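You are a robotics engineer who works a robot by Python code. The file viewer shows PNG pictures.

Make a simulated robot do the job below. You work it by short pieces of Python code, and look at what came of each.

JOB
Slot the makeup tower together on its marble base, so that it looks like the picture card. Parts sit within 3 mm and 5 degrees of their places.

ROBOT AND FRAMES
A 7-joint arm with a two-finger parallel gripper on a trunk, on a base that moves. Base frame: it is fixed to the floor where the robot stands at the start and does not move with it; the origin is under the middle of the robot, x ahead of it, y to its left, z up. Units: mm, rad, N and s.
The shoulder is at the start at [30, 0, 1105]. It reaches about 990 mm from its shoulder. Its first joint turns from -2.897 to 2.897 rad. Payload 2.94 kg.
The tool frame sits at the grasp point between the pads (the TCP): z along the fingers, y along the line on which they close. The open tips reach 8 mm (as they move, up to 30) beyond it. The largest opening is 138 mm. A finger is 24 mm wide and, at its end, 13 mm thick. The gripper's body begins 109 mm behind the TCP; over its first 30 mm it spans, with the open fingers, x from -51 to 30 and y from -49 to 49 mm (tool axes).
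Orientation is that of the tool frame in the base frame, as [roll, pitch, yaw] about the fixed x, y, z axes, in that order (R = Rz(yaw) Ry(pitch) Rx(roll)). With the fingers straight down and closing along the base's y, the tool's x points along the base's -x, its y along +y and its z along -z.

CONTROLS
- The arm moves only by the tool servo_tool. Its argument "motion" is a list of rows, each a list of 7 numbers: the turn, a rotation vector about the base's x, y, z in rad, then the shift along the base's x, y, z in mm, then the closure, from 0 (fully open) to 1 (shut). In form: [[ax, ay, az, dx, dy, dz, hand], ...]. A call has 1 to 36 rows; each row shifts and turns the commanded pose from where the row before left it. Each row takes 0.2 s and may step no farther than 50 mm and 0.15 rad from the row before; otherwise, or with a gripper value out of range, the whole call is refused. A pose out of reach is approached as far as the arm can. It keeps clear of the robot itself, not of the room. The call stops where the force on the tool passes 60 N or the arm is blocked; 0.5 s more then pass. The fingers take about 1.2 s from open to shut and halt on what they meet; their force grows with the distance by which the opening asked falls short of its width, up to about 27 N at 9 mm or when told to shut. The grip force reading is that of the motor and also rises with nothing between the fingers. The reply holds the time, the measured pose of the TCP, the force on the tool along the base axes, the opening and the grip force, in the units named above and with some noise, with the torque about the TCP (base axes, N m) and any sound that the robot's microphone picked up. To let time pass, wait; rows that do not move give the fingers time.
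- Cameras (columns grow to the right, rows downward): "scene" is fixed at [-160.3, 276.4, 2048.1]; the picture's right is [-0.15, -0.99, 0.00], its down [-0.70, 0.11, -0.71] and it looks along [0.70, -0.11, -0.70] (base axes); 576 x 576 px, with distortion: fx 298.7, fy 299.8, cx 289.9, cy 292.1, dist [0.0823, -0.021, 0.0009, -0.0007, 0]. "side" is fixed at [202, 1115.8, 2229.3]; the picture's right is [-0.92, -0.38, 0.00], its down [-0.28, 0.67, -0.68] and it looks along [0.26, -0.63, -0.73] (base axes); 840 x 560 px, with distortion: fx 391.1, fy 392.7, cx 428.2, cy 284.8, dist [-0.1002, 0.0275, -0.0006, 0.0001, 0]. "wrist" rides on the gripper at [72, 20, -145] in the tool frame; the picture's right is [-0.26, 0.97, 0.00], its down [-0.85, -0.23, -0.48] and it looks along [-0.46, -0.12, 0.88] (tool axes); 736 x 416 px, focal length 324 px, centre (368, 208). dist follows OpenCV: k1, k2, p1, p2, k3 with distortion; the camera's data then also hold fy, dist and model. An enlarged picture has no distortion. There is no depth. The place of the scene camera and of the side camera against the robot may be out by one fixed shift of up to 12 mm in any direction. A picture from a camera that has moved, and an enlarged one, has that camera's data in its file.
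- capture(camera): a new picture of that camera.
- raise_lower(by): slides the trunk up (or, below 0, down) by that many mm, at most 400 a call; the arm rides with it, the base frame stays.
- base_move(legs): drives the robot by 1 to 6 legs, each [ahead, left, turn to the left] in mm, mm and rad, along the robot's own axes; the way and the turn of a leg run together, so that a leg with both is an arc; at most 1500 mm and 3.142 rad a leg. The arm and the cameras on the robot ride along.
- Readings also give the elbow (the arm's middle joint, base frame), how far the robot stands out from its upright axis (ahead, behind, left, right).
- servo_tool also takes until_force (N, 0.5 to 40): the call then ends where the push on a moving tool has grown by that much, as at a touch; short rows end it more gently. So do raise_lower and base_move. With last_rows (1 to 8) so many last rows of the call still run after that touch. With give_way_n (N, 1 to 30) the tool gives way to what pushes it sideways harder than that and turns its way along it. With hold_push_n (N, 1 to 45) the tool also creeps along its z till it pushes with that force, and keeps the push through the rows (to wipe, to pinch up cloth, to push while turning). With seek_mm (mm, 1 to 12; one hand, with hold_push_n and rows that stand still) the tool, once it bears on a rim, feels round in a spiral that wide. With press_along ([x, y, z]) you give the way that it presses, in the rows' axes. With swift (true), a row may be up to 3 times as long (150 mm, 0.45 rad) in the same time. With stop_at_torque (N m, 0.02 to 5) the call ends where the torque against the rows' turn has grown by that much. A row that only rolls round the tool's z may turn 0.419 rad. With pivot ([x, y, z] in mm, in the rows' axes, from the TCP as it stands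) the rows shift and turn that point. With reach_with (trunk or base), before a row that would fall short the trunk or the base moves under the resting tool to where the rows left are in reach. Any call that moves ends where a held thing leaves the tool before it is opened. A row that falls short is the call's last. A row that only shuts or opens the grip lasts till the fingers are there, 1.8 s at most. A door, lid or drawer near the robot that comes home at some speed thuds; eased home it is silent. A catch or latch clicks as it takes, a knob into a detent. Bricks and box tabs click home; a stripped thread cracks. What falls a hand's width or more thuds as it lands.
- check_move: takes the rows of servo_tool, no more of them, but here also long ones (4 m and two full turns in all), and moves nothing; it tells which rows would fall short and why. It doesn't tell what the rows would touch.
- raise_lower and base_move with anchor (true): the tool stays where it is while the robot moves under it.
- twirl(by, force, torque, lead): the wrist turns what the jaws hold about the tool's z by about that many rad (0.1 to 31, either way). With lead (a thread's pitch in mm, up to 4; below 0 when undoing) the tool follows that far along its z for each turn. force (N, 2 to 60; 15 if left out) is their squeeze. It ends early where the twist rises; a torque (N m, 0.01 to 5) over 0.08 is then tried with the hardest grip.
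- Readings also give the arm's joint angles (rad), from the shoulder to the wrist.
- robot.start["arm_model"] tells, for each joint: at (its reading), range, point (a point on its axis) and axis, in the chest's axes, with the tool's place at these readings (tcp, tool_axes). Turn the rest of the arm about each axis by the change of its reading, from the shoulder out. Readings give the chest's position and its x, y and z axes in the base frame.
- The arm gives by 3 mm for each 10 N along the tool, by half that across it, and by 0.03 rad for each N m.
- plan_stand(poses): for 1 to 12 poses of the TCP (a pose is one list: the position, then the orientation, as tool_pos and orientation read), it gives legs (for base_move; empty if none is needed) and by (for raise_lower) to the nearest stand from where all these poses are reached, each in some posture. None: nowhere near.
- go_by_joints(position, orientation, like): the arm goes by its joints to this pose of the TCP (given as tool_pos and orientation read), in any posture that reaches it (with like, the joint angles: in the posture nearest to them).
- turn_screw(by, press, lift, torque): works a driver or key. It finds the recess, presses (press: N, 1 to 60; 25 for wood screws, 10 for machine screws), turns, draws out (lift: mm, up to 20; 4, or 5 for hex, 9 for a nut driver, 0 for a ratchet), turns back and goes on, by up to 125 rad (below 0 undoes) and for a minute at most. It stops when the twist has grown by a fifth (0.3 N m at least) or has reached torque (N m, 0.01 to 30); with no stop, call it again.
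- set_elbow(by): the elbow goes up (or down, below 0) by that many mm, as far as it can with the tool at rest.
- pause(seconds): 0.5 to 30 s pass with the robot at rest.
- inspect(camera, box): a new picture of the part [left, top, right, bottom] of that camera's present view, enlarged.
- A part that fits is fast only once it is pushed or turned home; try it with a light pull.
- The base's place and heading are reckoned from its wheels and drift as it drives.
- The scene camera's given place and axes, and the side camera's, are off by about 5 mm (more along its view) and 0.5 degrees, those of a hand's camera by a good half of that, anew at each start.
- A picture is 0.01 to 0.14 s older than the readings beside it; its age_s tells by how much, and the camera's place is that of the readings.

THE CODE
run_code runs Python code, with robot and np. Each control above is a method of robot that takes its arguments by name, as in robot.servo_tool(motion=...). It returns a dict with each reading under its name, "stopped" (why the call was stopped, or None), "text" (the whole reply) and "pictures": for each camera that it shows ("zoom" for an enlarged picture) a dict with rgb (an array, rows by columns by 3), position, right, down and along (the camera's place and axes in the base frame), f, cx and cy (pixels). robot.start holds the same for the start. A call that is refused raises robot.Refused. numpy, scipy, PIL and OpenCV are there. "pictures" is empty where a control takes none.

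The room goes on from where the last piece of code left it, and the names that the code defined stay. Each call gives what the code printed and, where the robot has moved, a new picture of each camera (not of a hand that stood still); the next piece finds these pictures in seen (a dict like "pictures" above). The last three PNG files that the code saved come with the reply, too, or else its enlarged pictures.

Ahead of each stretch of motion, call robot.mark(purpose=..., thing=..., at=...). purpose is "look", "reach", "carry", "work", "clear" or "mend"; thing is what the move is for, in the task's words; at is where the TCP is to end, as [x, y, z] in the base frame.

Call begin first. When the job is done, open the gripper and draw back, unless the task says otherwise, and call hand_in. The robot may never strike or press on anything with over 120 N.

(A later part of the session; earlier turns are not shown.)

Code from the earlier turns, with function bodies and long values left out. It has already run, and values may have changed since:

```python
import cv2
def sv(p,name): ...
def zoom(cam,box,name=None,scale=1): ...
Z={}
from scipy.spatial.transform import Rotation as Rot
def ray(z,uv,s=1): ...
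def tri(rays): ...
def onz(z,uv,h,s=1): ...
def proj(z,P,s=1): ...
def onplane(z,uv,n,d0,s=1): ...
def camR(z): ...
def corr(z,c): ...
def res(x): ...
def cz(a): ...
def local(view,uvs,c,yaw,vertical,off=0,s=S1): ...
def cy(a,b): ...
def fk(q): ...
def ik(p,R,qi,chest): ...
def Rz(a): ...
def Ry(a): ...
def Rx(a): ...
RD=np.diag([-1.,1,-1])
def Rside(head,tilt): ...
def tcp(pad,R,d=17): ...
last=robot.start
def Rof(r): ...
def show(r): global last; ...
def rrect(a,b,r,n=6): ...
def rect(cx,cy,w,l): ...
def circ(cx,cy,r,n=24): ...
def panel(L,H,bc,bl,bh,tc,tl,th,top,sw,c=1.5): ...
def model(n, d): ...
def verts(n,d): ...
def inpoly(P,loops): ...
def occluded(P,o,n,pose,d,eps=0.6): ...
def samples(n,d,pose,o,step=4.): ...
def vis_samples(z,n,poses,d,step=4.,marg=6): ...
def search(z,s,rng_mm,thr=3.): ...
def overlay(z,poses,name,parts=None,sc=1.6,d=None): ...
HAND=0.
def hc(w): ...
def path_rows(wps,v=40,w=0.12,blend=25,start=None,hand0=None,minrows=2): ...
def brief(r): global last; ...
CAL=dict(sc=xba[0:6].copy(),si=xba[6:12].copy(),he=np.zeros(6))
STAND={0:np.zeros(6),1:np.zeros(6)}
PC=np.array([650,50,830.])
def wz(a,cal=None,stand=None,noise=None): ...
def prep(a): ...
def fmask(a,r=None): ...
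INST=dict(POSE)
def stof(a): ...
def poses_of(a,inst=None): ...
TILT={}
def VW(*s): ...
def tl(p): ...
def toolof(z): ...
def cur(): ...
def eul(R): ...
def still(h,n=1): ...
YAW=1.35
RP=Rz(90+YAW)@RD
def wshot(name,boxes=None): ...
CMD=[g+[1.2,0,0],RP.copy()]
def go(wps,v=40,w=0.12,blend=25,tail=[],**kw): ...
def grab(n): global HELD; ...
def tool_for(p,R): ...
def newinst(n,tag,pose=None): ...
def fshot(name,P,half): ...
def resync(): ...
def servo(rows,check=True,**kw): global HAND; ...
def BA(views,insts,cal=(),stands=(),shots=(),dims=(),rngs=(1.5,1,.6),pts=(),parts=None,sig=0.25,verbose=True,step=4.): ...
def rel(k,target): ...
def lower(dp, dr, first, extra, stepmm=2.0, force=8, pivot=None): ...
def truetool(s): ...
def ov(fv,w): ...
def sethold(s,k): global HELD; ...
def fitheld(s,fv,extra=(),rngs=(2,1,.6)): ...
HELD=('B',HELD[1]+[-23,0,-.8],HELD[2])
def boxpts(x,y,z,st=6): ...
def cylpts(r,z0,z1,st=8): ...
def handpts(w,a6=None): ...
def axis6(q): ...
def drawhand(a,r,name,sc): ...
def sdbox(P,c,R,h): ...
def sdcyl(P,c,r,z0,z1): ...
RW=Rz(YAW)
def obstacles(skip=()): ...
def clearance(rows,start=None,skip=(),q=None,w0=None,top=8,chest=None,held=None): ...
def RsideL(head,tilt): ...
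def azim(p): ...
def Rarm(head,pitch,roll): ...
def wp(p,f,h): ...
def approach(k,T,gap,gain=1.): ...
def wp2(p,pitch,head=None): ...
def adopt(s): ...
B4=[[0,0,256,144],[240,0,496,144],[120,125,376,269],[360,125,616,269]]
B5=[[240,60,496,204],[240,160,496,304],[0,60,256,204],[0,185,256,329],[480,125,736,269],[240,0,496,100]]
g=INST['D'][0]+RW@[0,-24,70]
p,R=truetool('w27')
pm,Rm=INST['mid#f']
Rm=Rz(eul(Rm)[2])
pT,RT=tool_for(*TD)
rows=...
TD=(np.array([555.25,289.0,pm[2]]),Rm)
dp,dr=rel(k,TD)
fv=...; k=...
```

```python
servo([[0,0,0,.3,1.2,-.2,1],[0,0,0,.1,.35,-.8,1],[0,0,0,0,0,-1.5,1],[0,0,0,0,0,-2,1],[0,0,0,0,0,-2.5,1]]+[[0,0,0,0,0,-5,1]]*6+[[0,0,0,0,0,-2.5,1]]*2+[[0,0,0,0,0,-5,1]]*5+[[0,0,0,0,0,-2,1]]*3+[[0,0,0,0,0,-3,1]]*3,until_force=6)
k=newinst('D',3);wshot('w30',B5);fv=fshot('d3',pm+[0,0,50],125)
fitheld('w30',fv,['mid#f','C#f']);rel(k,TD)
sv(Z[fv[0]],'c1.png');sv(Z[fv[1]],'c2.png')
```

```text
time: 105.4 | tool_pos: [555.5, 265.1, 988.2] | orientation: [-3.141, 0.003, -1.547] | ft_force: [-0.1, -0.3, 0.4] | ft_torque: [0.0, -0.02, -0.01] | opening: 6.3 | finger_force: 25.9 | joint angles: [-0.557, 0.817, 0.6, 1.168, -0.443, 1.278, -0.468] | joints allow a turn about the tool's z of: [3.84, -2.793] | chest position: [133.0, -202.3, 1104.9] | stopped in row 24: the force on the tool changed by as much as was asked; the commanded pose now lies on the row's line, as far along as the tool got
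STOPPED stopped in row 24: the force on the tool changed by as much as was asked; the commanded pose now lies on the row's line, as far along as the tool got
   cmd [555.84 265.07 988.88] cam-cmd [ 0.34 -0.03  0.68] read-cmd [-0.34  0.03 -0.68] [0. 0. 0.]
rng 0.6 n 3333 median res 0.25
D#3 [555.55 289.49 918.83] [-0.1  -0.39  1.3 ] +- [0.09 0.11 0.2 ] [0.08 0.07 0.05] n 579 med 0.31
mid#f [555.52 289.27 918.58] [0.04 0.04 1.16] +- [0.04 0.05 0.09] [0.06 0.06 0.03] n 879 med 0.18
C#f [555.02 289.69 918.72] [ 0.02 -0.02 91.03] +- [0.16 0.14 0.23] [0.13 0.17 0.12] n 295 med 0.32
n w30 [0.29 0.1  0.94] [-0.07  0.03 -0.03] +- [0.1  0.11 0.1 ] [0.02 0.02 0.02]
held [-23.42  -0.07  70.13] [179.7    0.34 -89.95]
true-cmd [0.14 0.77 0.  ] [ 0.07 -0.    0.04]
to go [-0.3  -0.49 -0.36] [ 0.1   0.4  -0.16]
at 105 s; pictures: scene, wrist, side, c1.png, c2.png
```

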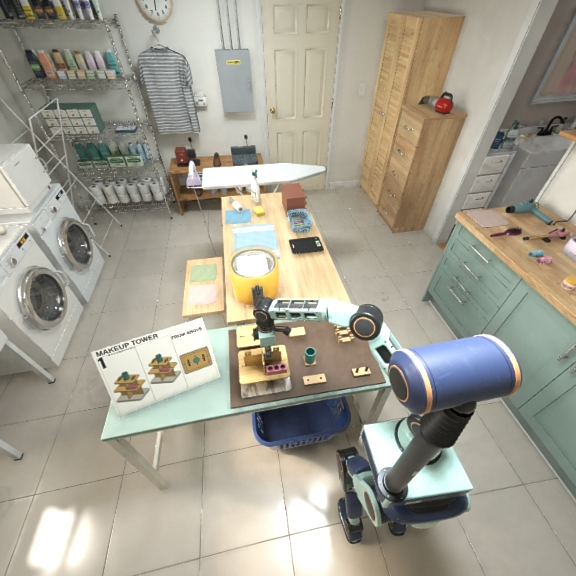

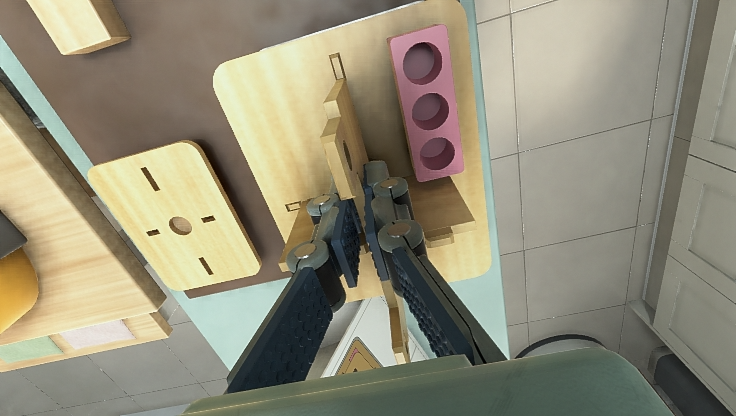

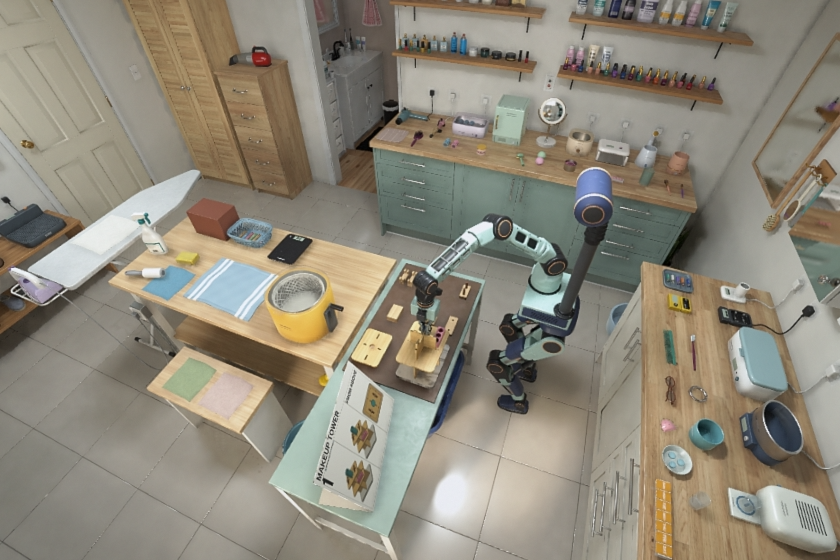

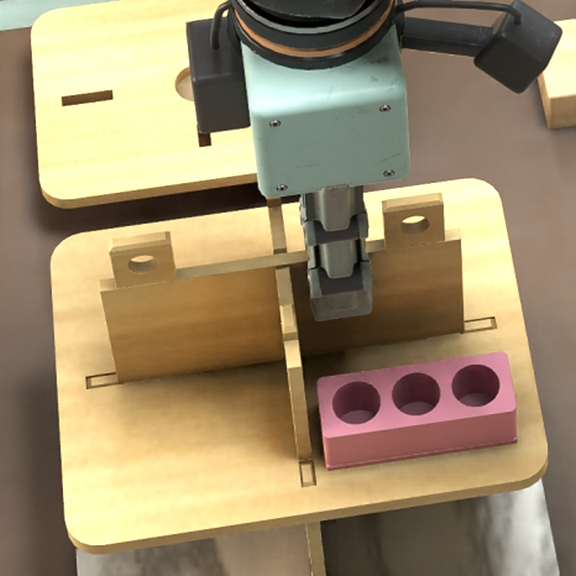

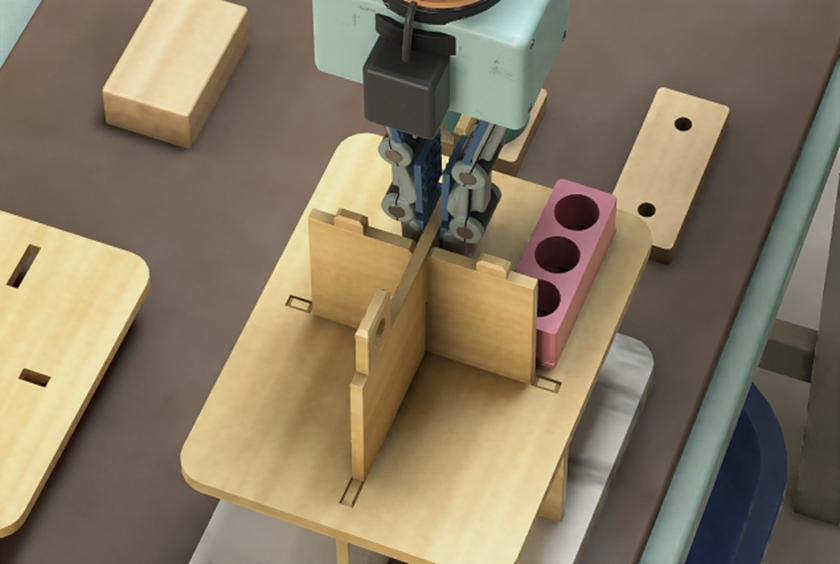

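```python
def rawray(cam,uv):
    z0=robot.start['pictures'][cam];z=corr(z0,CAL[cam[:2]]);K=np.array([[z0['f'],0,z0['cx']],[0,z0['fy'],z0['cy']],[0,0,1.]])
    n=cv2.undistortPoints(np.array([[uv]],float),K,np.array(z0['dist'],float)).ravel();d=camR(z)@np.r_[n,1];return z['position'],d/np.linalg.norm(d)
print('handle',tri([rawray('scene',(258,293)),rawray('side',(341,308))]))
print('card top right',tri([rawray('scene',(202,318)),rawray('side',(348,361))]),'card bottom right',tri([rawray('scene',(221,377)),rawray('side',(393,401))]))
print('head cap',tri([rawray('scene',(396,385)),rawray('side',(594,216))]))
BETA=65
Rins=Rarm(YAW,-(90-BETA),0)
for st in [(134,10,1105),(134,30,1105)]:
    print(st);q=np.array([-.5,1,0,1,0,1.2,-1])
    L=[('top',[780,325,835],RP),('topup',[735,320,1040],RP),('topplace',[555,289,1040],RP)]
    for h in (-80,-70,-60):
        R=Rarm(h,BETA,0);L+=[(f'pinL{h}',INST['pinL'][0]-Rz(h)@[25,0,1],R),(f'pinR{h}',INST['pinR'][0]-Rz(h)@[25,0,1],R),(f'pinRup{h}',INST['pinR'][0]-Rz(h)@[25,0,-40],R)]
    L+=[('insL',[625,348,1034],Rins),('insR',[627,232,1034],Rins),('cup',[611,71,880],RD)]
    for nm,p,R in L:
        q,e=ik(np.array(p,float),R,q if nm[:3]!='ins' else np.array([-.5,1,0,1,0,1.2,0]),np.array(st,float));print('  ',nm,q,round(e,1))
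```

```text
handle (array([935.11, 281.54, 968.4 ]), np.float64(1.218202663429729))
card top right (array([ 743.76,  532.96, 1041.39]), np.float64(0.912891762124009)) card bottom right (array([605.4 , 492.76, 769.89]), np.float64(1.4473419641298728))
head cap (array([  89.31,   46.58, 1530.74]), np.float64(0.0694305924647158))
(134, 10, 1105)
   top [-0.47  1.23  0.01  0.68 -0.01  1.23 -1.12] 0.0
   topup [-0.5   0.87  0.    0.79 -0.    1.48 -1.1 ] 0.0
   topplace [-0.61  0.33  0.01  1.69 -0.    1.12 -0.97] 0.0
   pinL-80 [-0.57  0.86 -0.18  2.28  1.87 -1.01 -0.05] 0.0
   pinR-80 [-0.37  0.85 -0.1   2.32  1.68 -1.06  0.02] 0.0
   pinRup-80 [-0.3   0.71 -0.04  2.37  1.7  -1.12 -0.07] 0.0
   pinL-70 [-0.41  0.85  0.01  2.42  1.58 -1.13  0.13] 0.0
   pinR-70 [-0.3   0.85 -0.03  2.46  1.42 -1.13  0.18] 0.0
   pinRup-70 [-0.28  0.7  -0.01  2.51  1.46 -1.13  0.07] 0.0
   pinL-60 [-0.4   0.86  0.02  2.55  1.34 -1.19  0.28] 0.0
   pinR-60 [-0.31  0.88 -0.07  2.57  1.18 -1.18  0.33] 4.1
   pinRup-60 [-0.42  0.74 -0.16  2.57  1.29 -1.08  0.18] 18.6
   insL [-0.53  0.98  0.01  0.68  0.21  1.86  0.54] 0.0
   insR [-0.38  0.76 -0.01  1.08  0.15  1.71  0.33] 0.0
   cup [-0.16  0.51 -0.03  1.96  0.03  0.68  0.11] 0.0
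(134, 30, 1105)
   top [-0.44  1.18  0.01  0.78 -0.01  1.18 -1.15] 0.0
   topup [-0.47  0.83  0.    0.87 -0.    1.44 -1.12] 0.0
   topplace [-0.58  0.31  0.01  1.73 -0.    1.11 -1.01] 0.0
   pinL-80 [-0.53  0.86 -0.19  2.3   1.81 -0.99 -0.02] 0.0
   pinR-80 [-0.31  0.85 -0.1   2.34  1.62 -1.05  0.04] 0.0
   pinRup-80 [-0.24  0.71 -0.04  2.38  1.64 -1.11 -0.06] 0.0
   pinL-70 [-0.35  0.85  0.    2.44  1.51 -1.14  0.16] 0.0
   pinR-70 [-0.23  0.85 -0.03  2.47  1.35 -1.15  0.2 ] 0.0
   pinRup-70 [-0.21  0.7  -0.01  2.52  1.39 -1.14  0.08] 0.0
   pinL-60 [-0.32  0.87  0.02  2.57  1.26 -1.22  0.3 ] 0.1
   pinR-60 [-0.27  0.89 -0.1   2.57  1.11 -1.18  0.34] 6.6
   pinRup-60 [-0.41  0.75 -0.23  2.57  1.22 -1.04  0.21] 21.6
   insL [-0.51  0.92  0.    0.79  0.2   1.82  0.5 ] 0.0
   insR [-0.35  0.74 -0.02  1.12  0.14  1.7   0.3 ] 0.0
   cup [-0.12  0.5  -0.03  1.96  0.03  0.68  0.07] 0.0
at 105 s; pictures: none, as the robot has not moved
```

```python
adopt('w30');newinst('D','f',INST['D#3']);TILT['D#f']=.03
g=INST['top'][0]+[0,0,0]
rows=path_rows([(CMD[0]+[0,0,85],CMD[1],hc(28)),([660,160,1065],RP,hc(80)),([750,103,1010],RP,0.)],36,.125,18,tuple(CMD),hc(28));clearance(rows)
robot.mark(purpose='clear',thing='long upper panel',at=list(CMD[0]+[0,0,85]))
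servo(still(hc(28)))
robot.mark(purpose='reach',thing='top shelf',at=list(g))
servo(rows)
wshot('w31');fv=fshot('t0',pm+[0,0,30],135)
_=BA(VW('w31'),[],shots=['w31'],rngs=(3,2,1))
_=BA(VW('w31')+fv,['mid#f','C#f','D#f','lip#f','top'],shots=['w31'],rngs=(1.5,1,.6))
brief(robot.base_move(legs=[[-2,220,0]]));resync()
CURSTAND=2;STAND[2]=np.zeros(6)
wshot('w32')
overlay(wz('w32_4'),poses_of('w32'),'c1.png',sc=1.5);overlay(wz('w32_2'),poses_of('w32'),'c2.png',sc=1.5)
```

```text
13 rows; [(('knuckle', 'C'), 5.2, 0), (('tip', 'C'), 8.6, 1), (('tip', 'D'), 10.4, 1), (('knuckle', 'D'), 16.0, 0), (('tip', 'lip'), 22.9, 0), (('tip', 'mid'), 50.0, 0), (('knuckle', 'lip'), 50.4, 0), (('tip', 'A'), 53.0, 0)] q [-0.48  0.94 -0.    0.76  0.    1.45 -1.11]
time: 106.2 | tool_pos: [555.5, 265.1, 988.2] | orientation: [-3.141, 0.003, -1.547] | ft_force: [0.1, -1.0, 0.3] | mean force: [-0.01, 0.01, 0.04] | ft_torque: [0.02, -0.02, 0.02] | opening: 28.0 | finger_force: 0.1 | joint angles: [-0.557, 0.817, 0.6, 1.169, -0.443, 1.278, -0.468] | joints allow a turn about the tool's z of: [3.84, -2.793] | chest position: [133.0, -202.3, 1105.0]
   cmd [555.97 265.84 988.89] cam-cmd [ 0.19 -0.81  0.67] read-cmd [-0.47 -0.74 -0.69] [-0.08  0.   -0.04]
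time: 109.2 | tool_pos: [749.4, 103.3, 1009.0] | orientation: [3.136, 0.0, -1.55] | ft_force: [0.3, -0.5, -0.4] | ft_torque: [0.01, 0.02, 0.01] | opening: 137.4 | finger_force: 0.0 | joint angles: [-0.291, 0.983, 0.538, 0.754, -0.438, 1.491, -0.946] | joints allow a turn about the tool's z of: [4.189, -2.094] | chest position: [133.1, -202.3, 1105.0]
   cmd [ 750.  103. 1010.] cam-cmd [-1.65  0.41 -0.69] read-cmd [-0.6  0.3 -1. ] [-0.07  0.32 -0.2 ]
rng 1 n 1210 median res 0.3
n w31 [-1.69  0.13 -0.9 ] [-0.12  0.01 -0.1 ] +- [0.13 0.17 0.07] [0.02 0.02 0.02]
rng 0.6 n 3982 median res 0.24
mid#f [555.39 289.26 918.52] [ 0.07 -0.06  1.17] +- [0.05 0.06 0.09] [0.06 0.06 0.04] n 784 med 0.16
C#f [554.98 289.68 918.58] [ 0.07 -0.05 91.11] +- [0.17 0.14 0.1 ] [0.12 0.15 0.09] n 393 med 0.32
D#f [555.44 289.49 918.62] [-0.07 -0.06  1.23] +- [0.11 0.11 0.09] [0.08 0.09 0.05] n 621 med 0.28
lip#f [509.31 237.93 946.19] [-0.01  0.14  0.78] +- [0.07 0.07 0.08] [0.14 0.31 0.13] n 391 med 0.21
top [779.99 324.82 830.4 ] [-0.   -0.    1.34] +- [0.05 0.06 0.09] [0.02 0.02 0.04] n 942 med 0.2
n w31 [-1.65  0.11 -0.71] [-0.1   0.02 -0.08] +- [0.14 0.19 0.1 ] [0.02 0.02 0.02]
time: 111.6 | tool_pos: [748.2, 334.6, 1008.9] | orientation: [3.141, -0.001, -1.55] | ft_force: [0.4, 0.4, 0.3] | ft_torque: [-0.06, -0.02, 0.01] | opening: 137.4 | finger_force: 0.0 | joint angles: [-0.293, 0.981, 0.536, 0.756, -0.438, 1.489, -0.944] | chest position: [133.7, 27.1, 1105.0]
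at 112 s; pictures: scene, wrist, side, c1.png, c2.png
```

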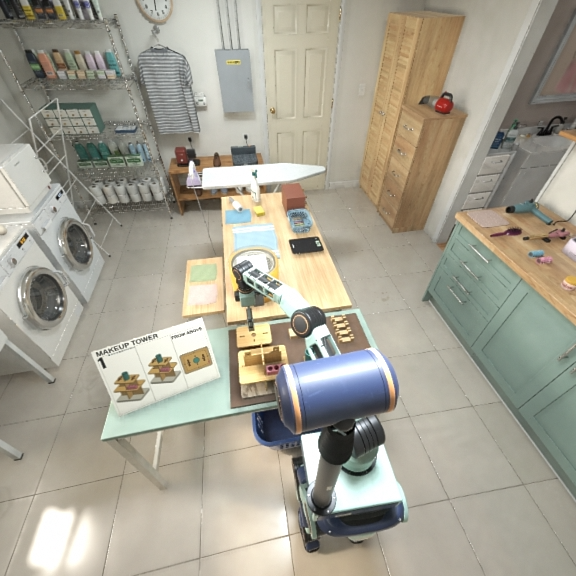

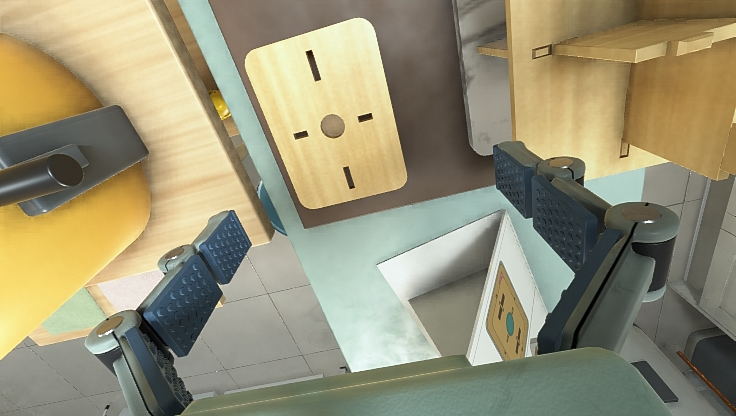

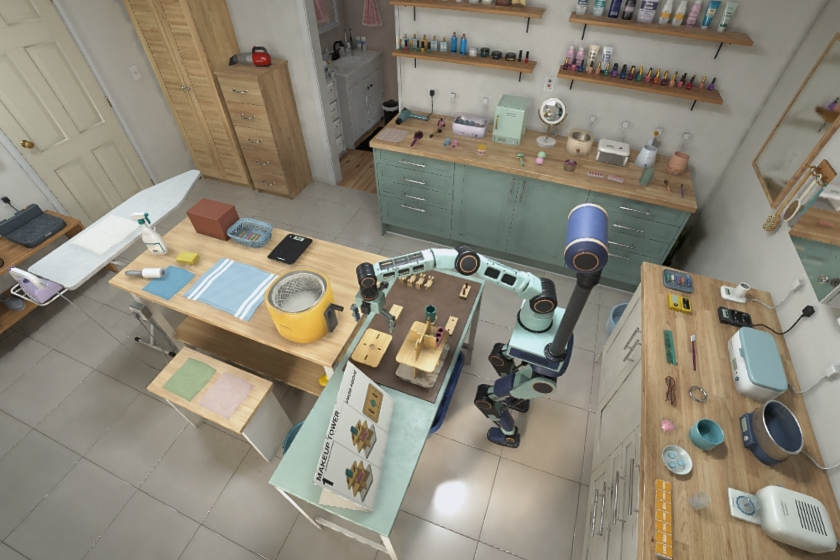

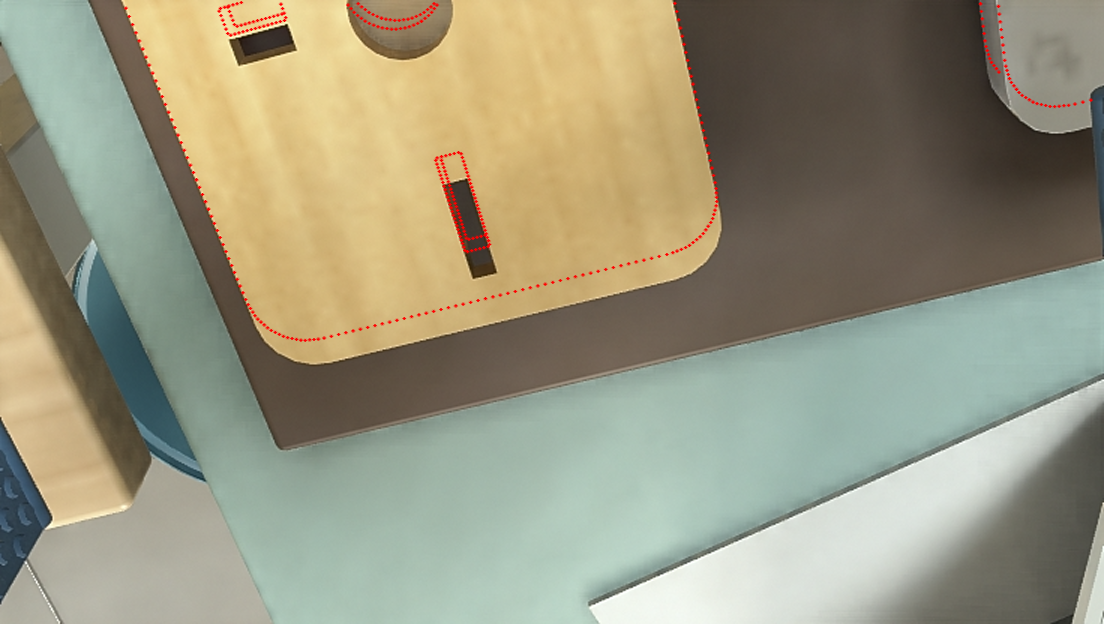

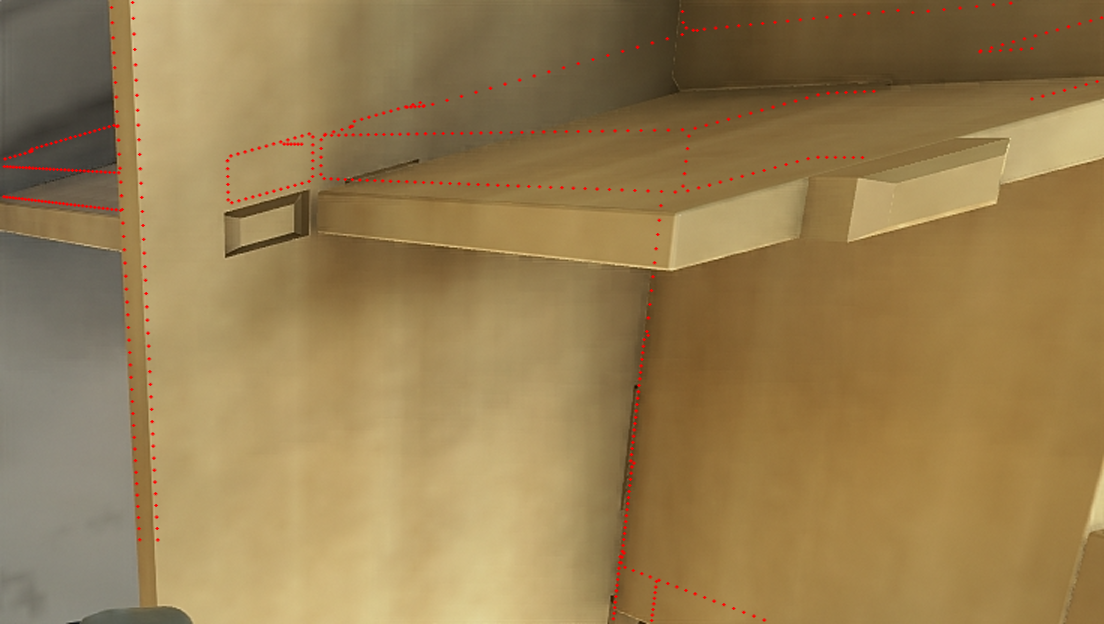

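```python
pts=[('top',(0,58,0),'w32_4',np.array((470,229))/1.5),('top',(34,0,0),'w32_4',np.array((264,45))/1.5),('mid',(61,0,0),'w32_2',np.array((267,224))/1.5),('C',(0,-54,75),'w32_2',np.array((673,242))/1.5)]
_=BA([],[],stands=[2],rngs=(0,),pts=pts)
_=BA(VW('w32'),[],stands=[2],shots=['w32'],rngs=(2,1,.6))
def S_R(): return Rot.from_rotvec(STAND[CURSTAND][3:]).as_matrix()
def toW(p): return S_R()@(np.array(p,float)-PC)+PC+STAND[CURSTAND][:3]
def cur():
    p,R=toolof(robot.capture(camera='wrist')['pictures']['wrist']);return toW(p),S_R()@R
def resync():
    c=cur();CMD[0]=(c[0]+toW(last['tool_pos']))/2;CMD[1]=c[1]
def conv(rows): return [list(map(float,np.r_[S_R().T@np.array(x[:3],float),S_R().T@np.array(x[3:6],float),x[6]])) for x in rows]
def servo(rows,check=True,**kw):
    global HAND
    for i in range(0,len(rows),36):
        rw=[list(map(float,x)) for x in rows[i:i+36]];rr=conv(rw)
        if check:
            t=robot.check_move(motion=rr)['text']
            if not t.startswith('every row is in reach'): raise RuntimeError(t)
        r=brief(robot.servo_tool(motion=rr,**kw));HAND=rr[-1][6]
        bad=r['stopped'] or 'out of reach' in r['text']
        if bad or 'hold_push_n' in kw or 'give_way_n' in kw:
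            resync()
            if bad: print('STOPPED');break
        else:
            for x in rw: CMD[0]=CMD[0]+x[3:6];CMD[1]=Rot.from_rotvec(x[:3]).as_matrix()@CMD[1]
    c=cur();print('   cmd',CMD[0],'cam-cmd',c[0]-CMD[0],'read-cmd',toW(r['tool_pos'])-CMD[0],np.degrees(Rot.from_matrix(c[1]@CMD[1].T).as_rotvec()))
    return r
_fm=fmask
def fmask(a,r=None):
    if a[0]=='s': r=dict(r,tool_pos=toW(r['tool_pos']))
    return _fm(a,r)
adopt('w32');print(CMD[0],eul(CMD[1]))
# fingertip reach with the hand wide open
p,R=truetool('w32');zfull=dict(wz('w32_0'),f=324.,cx=368.,cy=208.)
for uv,y in (((233,210),-68.7),((251,243),-68.7),((494,145),68.7),((496,186),68.7)):
    print(R.T@(onplane(zfull,uv,R[:,1],R[:,1]@p+y)-p))
print('knob',tri([ray(zfull,(66,170)),rawray('side',(342,308))]))
```

```text
rng 0 n 8 median res 0.14
s 2 [ 0.13 -7.7   0.43] [ 0.02 -0.01  0.05] +- [0.49 0.16 0.4 ] [0.05 0.06 0.09]
rng 0.6 n 796 median res 0.22
s 2 [-0.17 -7.71  0.06] [ 0.03 -0.02  0.02] +- [0.7  0.65 0.47] [0.04 0.04 0.06]
n w32 [-0.01 -0.   -0.05] [-0.03 -0.01 -0.01] +- [0.6  0.57 0.5 ] [0.04 0.05 0.05]
[ 747.74  327.97 1010.17] [179.88  -0.09 -88.65]
[ 12.61 -68.7    6.  ]
[ -9.88 -68.7    6.46]
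[14.14 68.7   2.76]
[-9.06 68.7   5.08]
knob (array([930.02, 280.63, 967.86]), np.float64(2.6120364186945704))
at 112 s; pictures: none, as the robot has not moved
```

```python
g=INST['top'][0]+[0,0,-4]
rows=path_rows([(g+[0,0,70],RP),(g,RP)],28,.125,18,tuple(CMD));clearance(rows)
servo(rows)
B6=[[120,0,376,144],[360,0,616,144],[120,125,376,269],[360,125,616,269],[240,250,496,394]]
wshot('w33',B6)
_=BA(VW('w33'),[],shots=['w33'],rngs=(3,2,1,.6));p,R=truetool('w33');print(p-CMD[0],np.degrees(Rot.from_matrix(R@CMD[1].T).as_rotvec()))
fv=fshot('t1',g,110);sv(Z[fv[1]],'c1.png')
```

```text
10 rows; [(('tip', 'top'), 7.0, 9), (('knuckle', 'top'), 23.8, 9), (('tip', 'mat'), 25.7, 9), (('knuckle', 'mid'), 52.2, 5), (('tip', 'mid'), 52.5, 3), (('knuckle', 'mat'), 53.7, 9), (('knuckle', 'C'), 57.7, 1), (('tip', 'base'), 58.5, 9)] q [-0.45  1.2   0.    0.76 -0.    1.17 -1.14]
time: 114.0 | tool_pos: [779.4, 330.4, 827.4] | orientation: [3.139, 0.001, -1.55] | ft_force: [0.2, -0.7, -0.7] | ft_torque: [-0.03, -0.01, -0.03] | opening: 137.4 | finger_force: 0.1 | joint angles: [-0.302, 1.26, 0.469, 0.721, -0.473, 1.236, -0.972] | joints allow a turn about the tool's z of: [4.189, -2.094] | chest position: [133.3, 25.4, 1104.9]
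   cmd [779.99 324.82 826.4 ] cam-cmd [ 0.15 -3.42  0.51] read-cmd [-0.86 -2.09  1.23] [-0.08  0.25 -0.04]
rng 0.6 n 333 median res 0.22
n w33 [0.59 1.03 0.42] [-0.05 -0.   -0.05] +- [0.15 0.15 0.1 ] [0.04 0.05 0.04]
[-0.12 -2.09  0.7 ] [-0.04  0.21 -0.  ]
at 114 s; pictures: scene, wrist, side, c1.png
```

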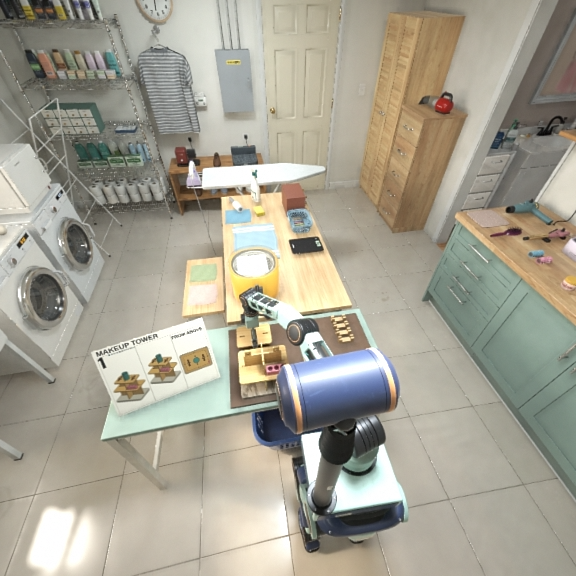

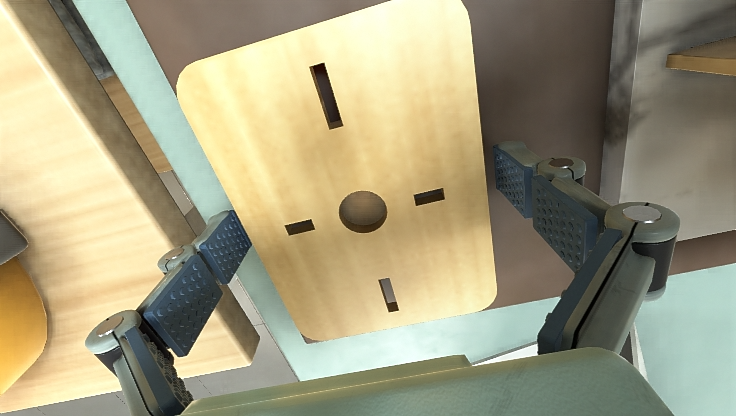

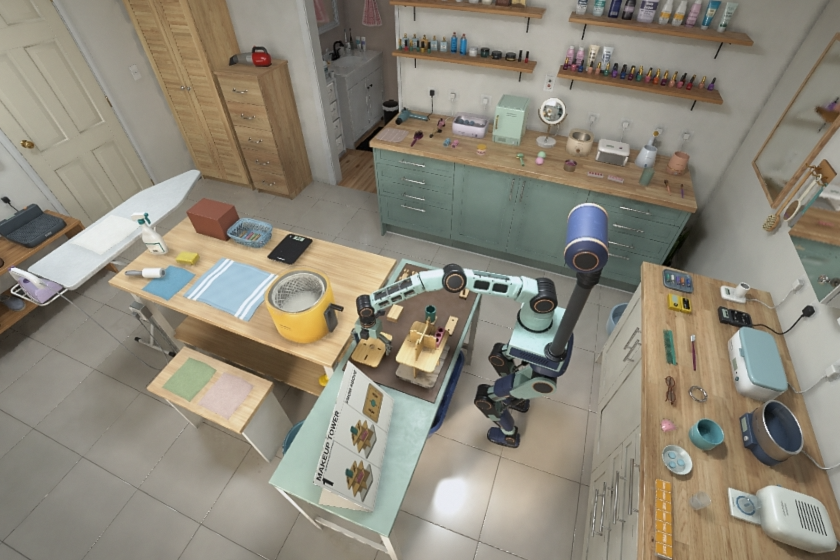

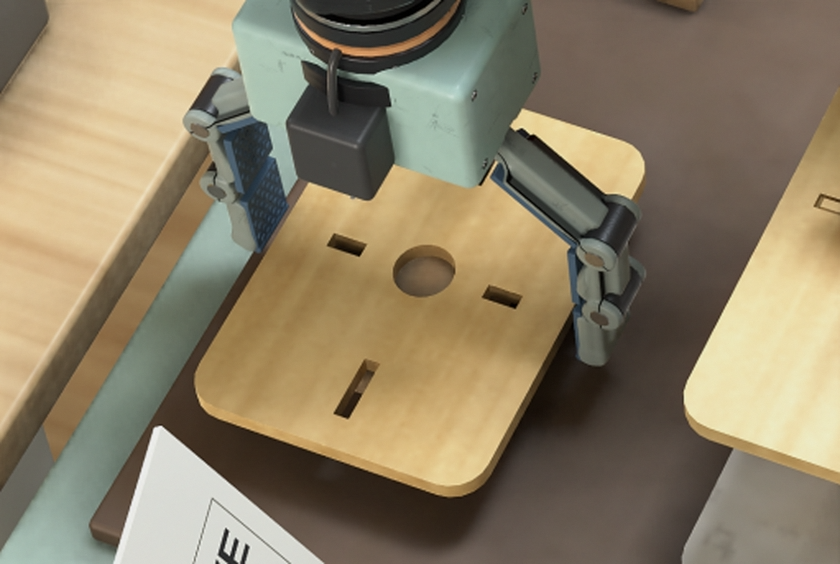

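```python
adopt('w33')
servo([[0,0,0,0,1.5,-3.5,hc(134)],[0,0,0,0,0,0,1.]])
assert 119<last['opening']<127
grab('top')
pm,Rm=INST['mid#f'];Rm=Rz(1.2);TT=(np.array([555.3,289.6,pm[2]+83]),Rm);pT,RT=tool_for(*TT);print(pT,eul(RT))
rows=path_rows([(CMD[0]+[0,0,40],CMD[1]),([752,318,980],RT),([715,310,1058],RT),(pT+[10,2,62],RT),(pT+[0,0,40],RT)],28,.125,22,tuple(CMD));clearance(rows,skip=['top'],held=HELD)
robot.mark(purpose='carry',thing='top shelf',at=list(pT))
servo(rows)
k=newinst('top',1);wshot('w34',B6+[[0,0,200,144],[480,0,736,144]]);fv=fshot('t2',pm+[0,0,85],125)
fitheld('w34',fv,rngs=(3,2,1,.6));rel(k,TT);ov(fv,'w34_0')
```

```text
time: 115.3 | tool_pos: [780.7, 331.4, 822.3] | orientation: [3.141, 0.001, -1.55] | ft_force: [-1.3, 0.2, 0.2] | ft_torque: [0.02, -0.01, -0.03] | opening: 123.3 | finger_force: 26.8 | joint angles: [-0.305, 1.269, 0.468, 0.714, -0.473, 1.232, -0.972] | joints allow a turn about the tool's z of: [4.189, -2.094] | chest position: [133.3, 25.5, 1104.9]
   cmd [779.87 324.23 823.59] cam-cmd [ 0.76 -0.53  0.29] read-cmd [ 0.57 -0.49 -1.06] [ 0.01 -0.01 -0.09]
[555.18 289.01 994.72] [179.79  -0.04 -88.79]
18 rows; [(('held', 'D'), 11.8, 17), (('tip', 'D'), 22.4, 13), (('tip', 'C'), 22.9, 17), (('tip', 'mat'), 24.0, 0), (('held', 'C'), 33.9, 17), (('held', 'mat'), 36.5, 0), (('knuckle', 'D'), 51.0, 12), (('knuckle', 'mid'), 51.4, 3)] q [-0.59  0.32  0.    1.72  0.    1.1  -1.  ]
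time: 119.4 | tool_pos: [556.1, 295.3, 1032.9] | orientation: [3.139, 0.001, -1.55] | ft_force: [1.0, -0.6, -0.7] | ft_torque: [0.01, 0.01, -0.01] | opening: 123.3 | finger_force: 26.6 | joint angles: [-0.101, 0.393, 0.639, 1.712, -0.255, 1.124, -0.782] | joints allow a turn about the tool's z of: [4.014, -2.793] | chest position: [133.4, 26.9, 1104.7]
   cmd [ 555.18  289.01 1034.72] cam-cmd [ 1.17 -1.47  0.26] read-cmd [ 0.6  -1.55 -1.68] [-0.03 -0.11  0.02]
rng 0.6 n 1715 median res 0.25
top#1 [ 555.51  288.97 1040.67] [-0.11  0.11  1.22] +- [0.08 0.07 0.14] [0.07 0.09 0.05] n 833 med 0.19
n w34 [0.69 0.15 1.62] [ 0.03  0.04 -0.01] +- [0.18 0.18 0.15] [0.04 0.04 0.04]
held [-0.42  0.27 -7.07] [179.97   0.03 -89.96]
true-cmd [ 0.6  -0.47 -1.13] [-0.04 -0.08  0.05]
to go [ -0.21   0.63 -39.14] [ 0.11 -0.11 -0.02]
at 119 s; pictures: scene, wrist, side, c1.png, c2.png, c3.png
```

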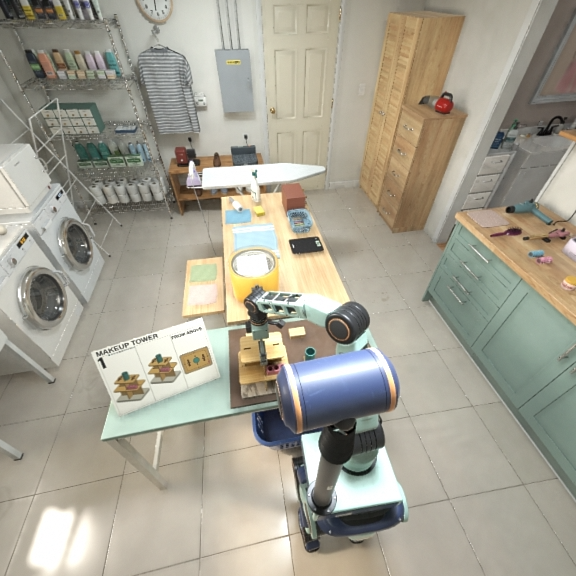

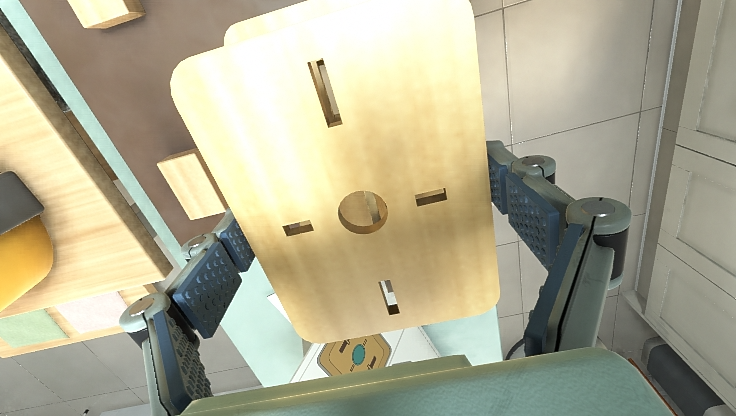

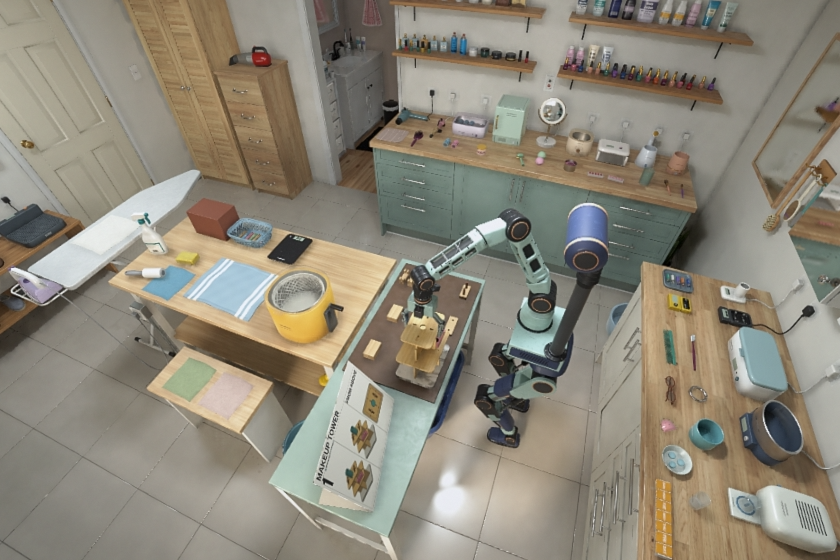

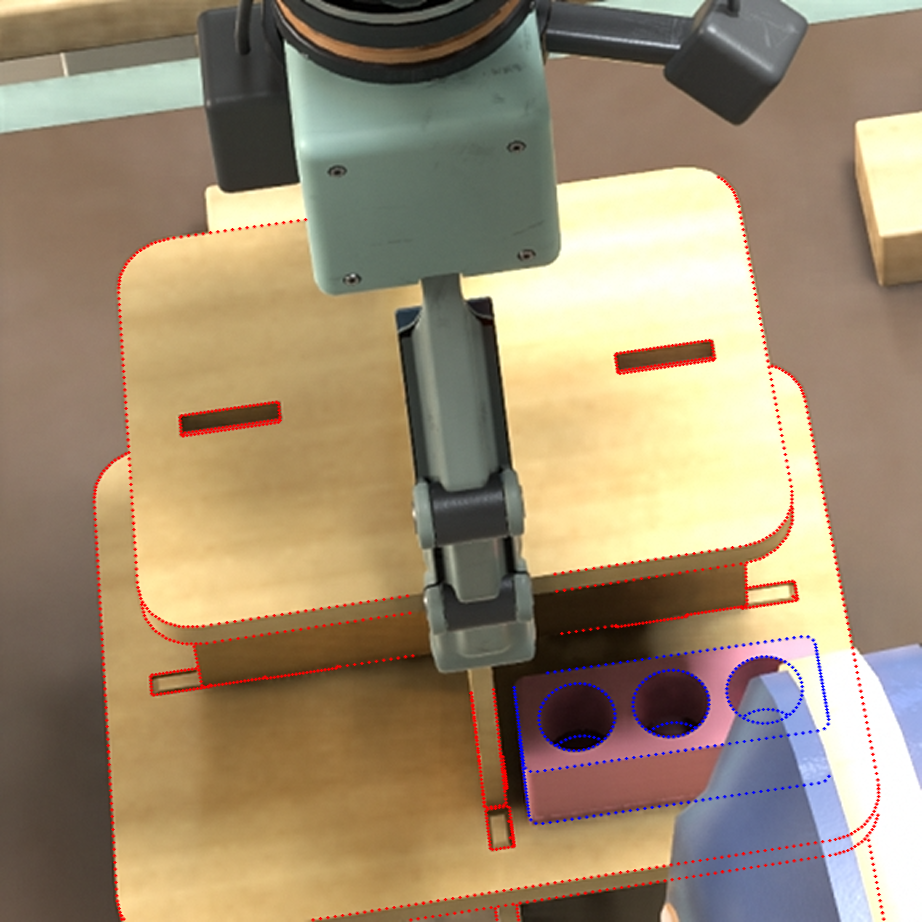

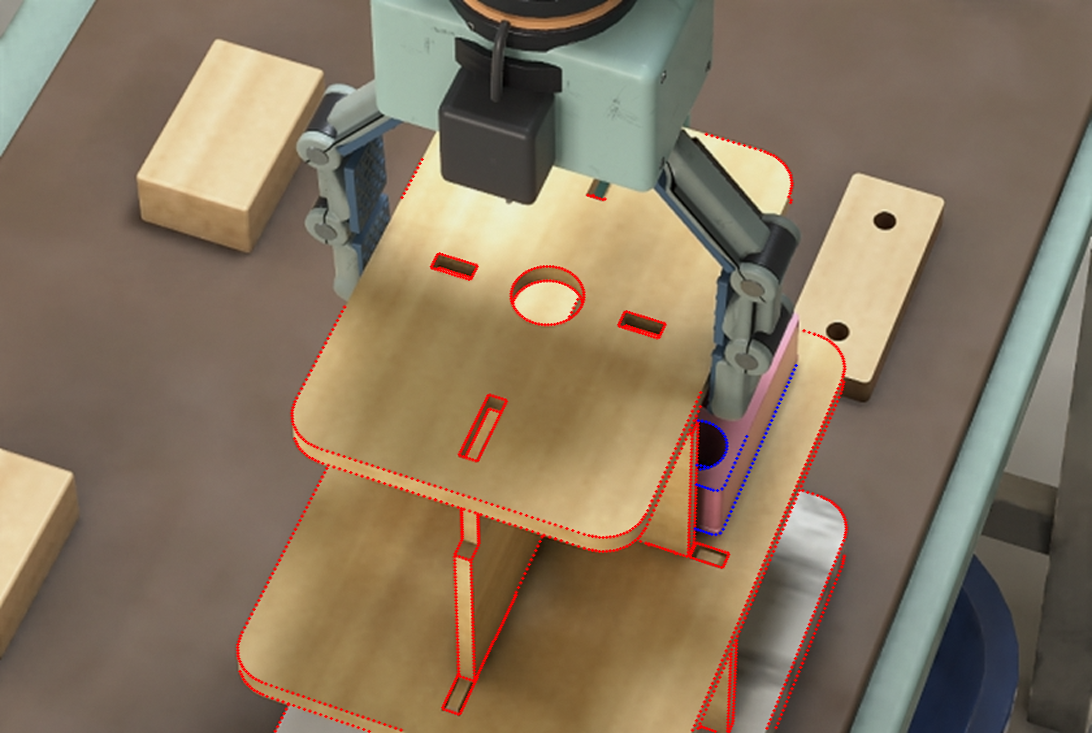

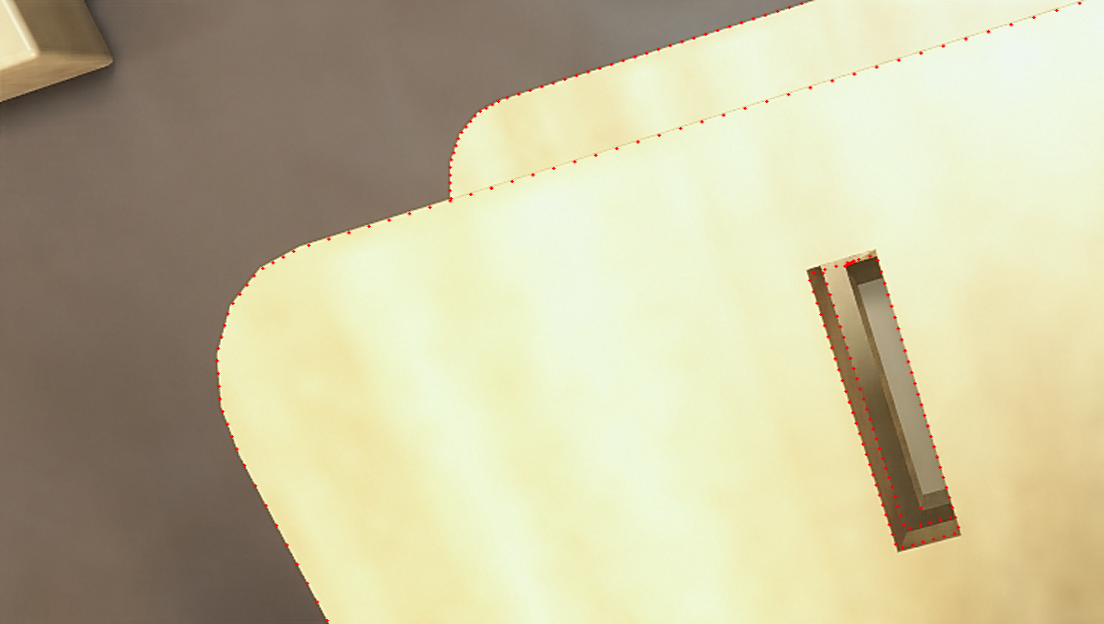

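```python
servo([[0,0,0,0,.4,-2.5,1],[0,0,0,0,.1,-3.5,1],[0,0,0,0,0,-2,1]]+[[0,0,0,0,0,-1.5,1]]*3+[[0,0,0,0,0,-4,1]]*4+[[0,0,0,0,0,-1.8,1]]*3+[[0,0,0,0,0,-2.4,1]]*4,until_force=6)
k=newinst('top',2);wshot('w35',B6+[[0,0,200,144],[480,0,736,144]]);fv=fshot('t3',pm+[0,0,65],125)
fitheld('w35',fv,rngs=(3,2,1,.6));rel(k,TT);sv(Z[fv[0]],'c1.png');sv(Z[fv[1]],'c2.png')
```

```text
time: 123.6 | tool_pos: [556.6, 296.2, 994.5] | orientation: [-3.141, 0.001, -1.55] | ft_force: [0.6, -0.9, 0.6] | ft_torque: [-0.02, -0.06, 0.01] | opening: 123.3 | finger_force: 27.0 | joint angles: [-0.124, 0.443, 0.616, 1.765, -0.293, 1.028, -0.749] | joints allow a turn about the tool's z of: [4.887, -2.793] | chest position: [133.2, 26.8, 1104.7] | stopped in row 17: the force on the tool changed by as much as was asked; the commanded pose now lies on the row's line, as far along as the tool got
STOPPED
   cmd [556.53 289.19 994.34] cam-cmd [ 0.24  0.81 -0.31] read-cmd [-0.24 -0.81  0.31] [0. 0. 0.]
rng 0.6 n 1652 median res 0.51
top#2 [ 555.65  290.43 1001.47] [-0.08  0.09  1.19] +- [0.07 0.07 0.13] [0.07 0.1  0.06] n 627 med 0.26
n w35 [ 0.83  0.18 -0.47] [ 0.08  0.01 -0.09] +- [0.14 0.16 0.14] [0.04 0.04 0.04]
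held [-0.48  0.23 -7.04] [179.96  -0.04 -89.99]
true-cmd [-0.64  0.76  0.1 ] [-0.08 -0.02  0.08]
to go [-0.35 -0.83  0.05] [ 0.08 -0.09  0.01]
at 124 s; pictures: scene, wrist, side, c1.png, c2.png
```

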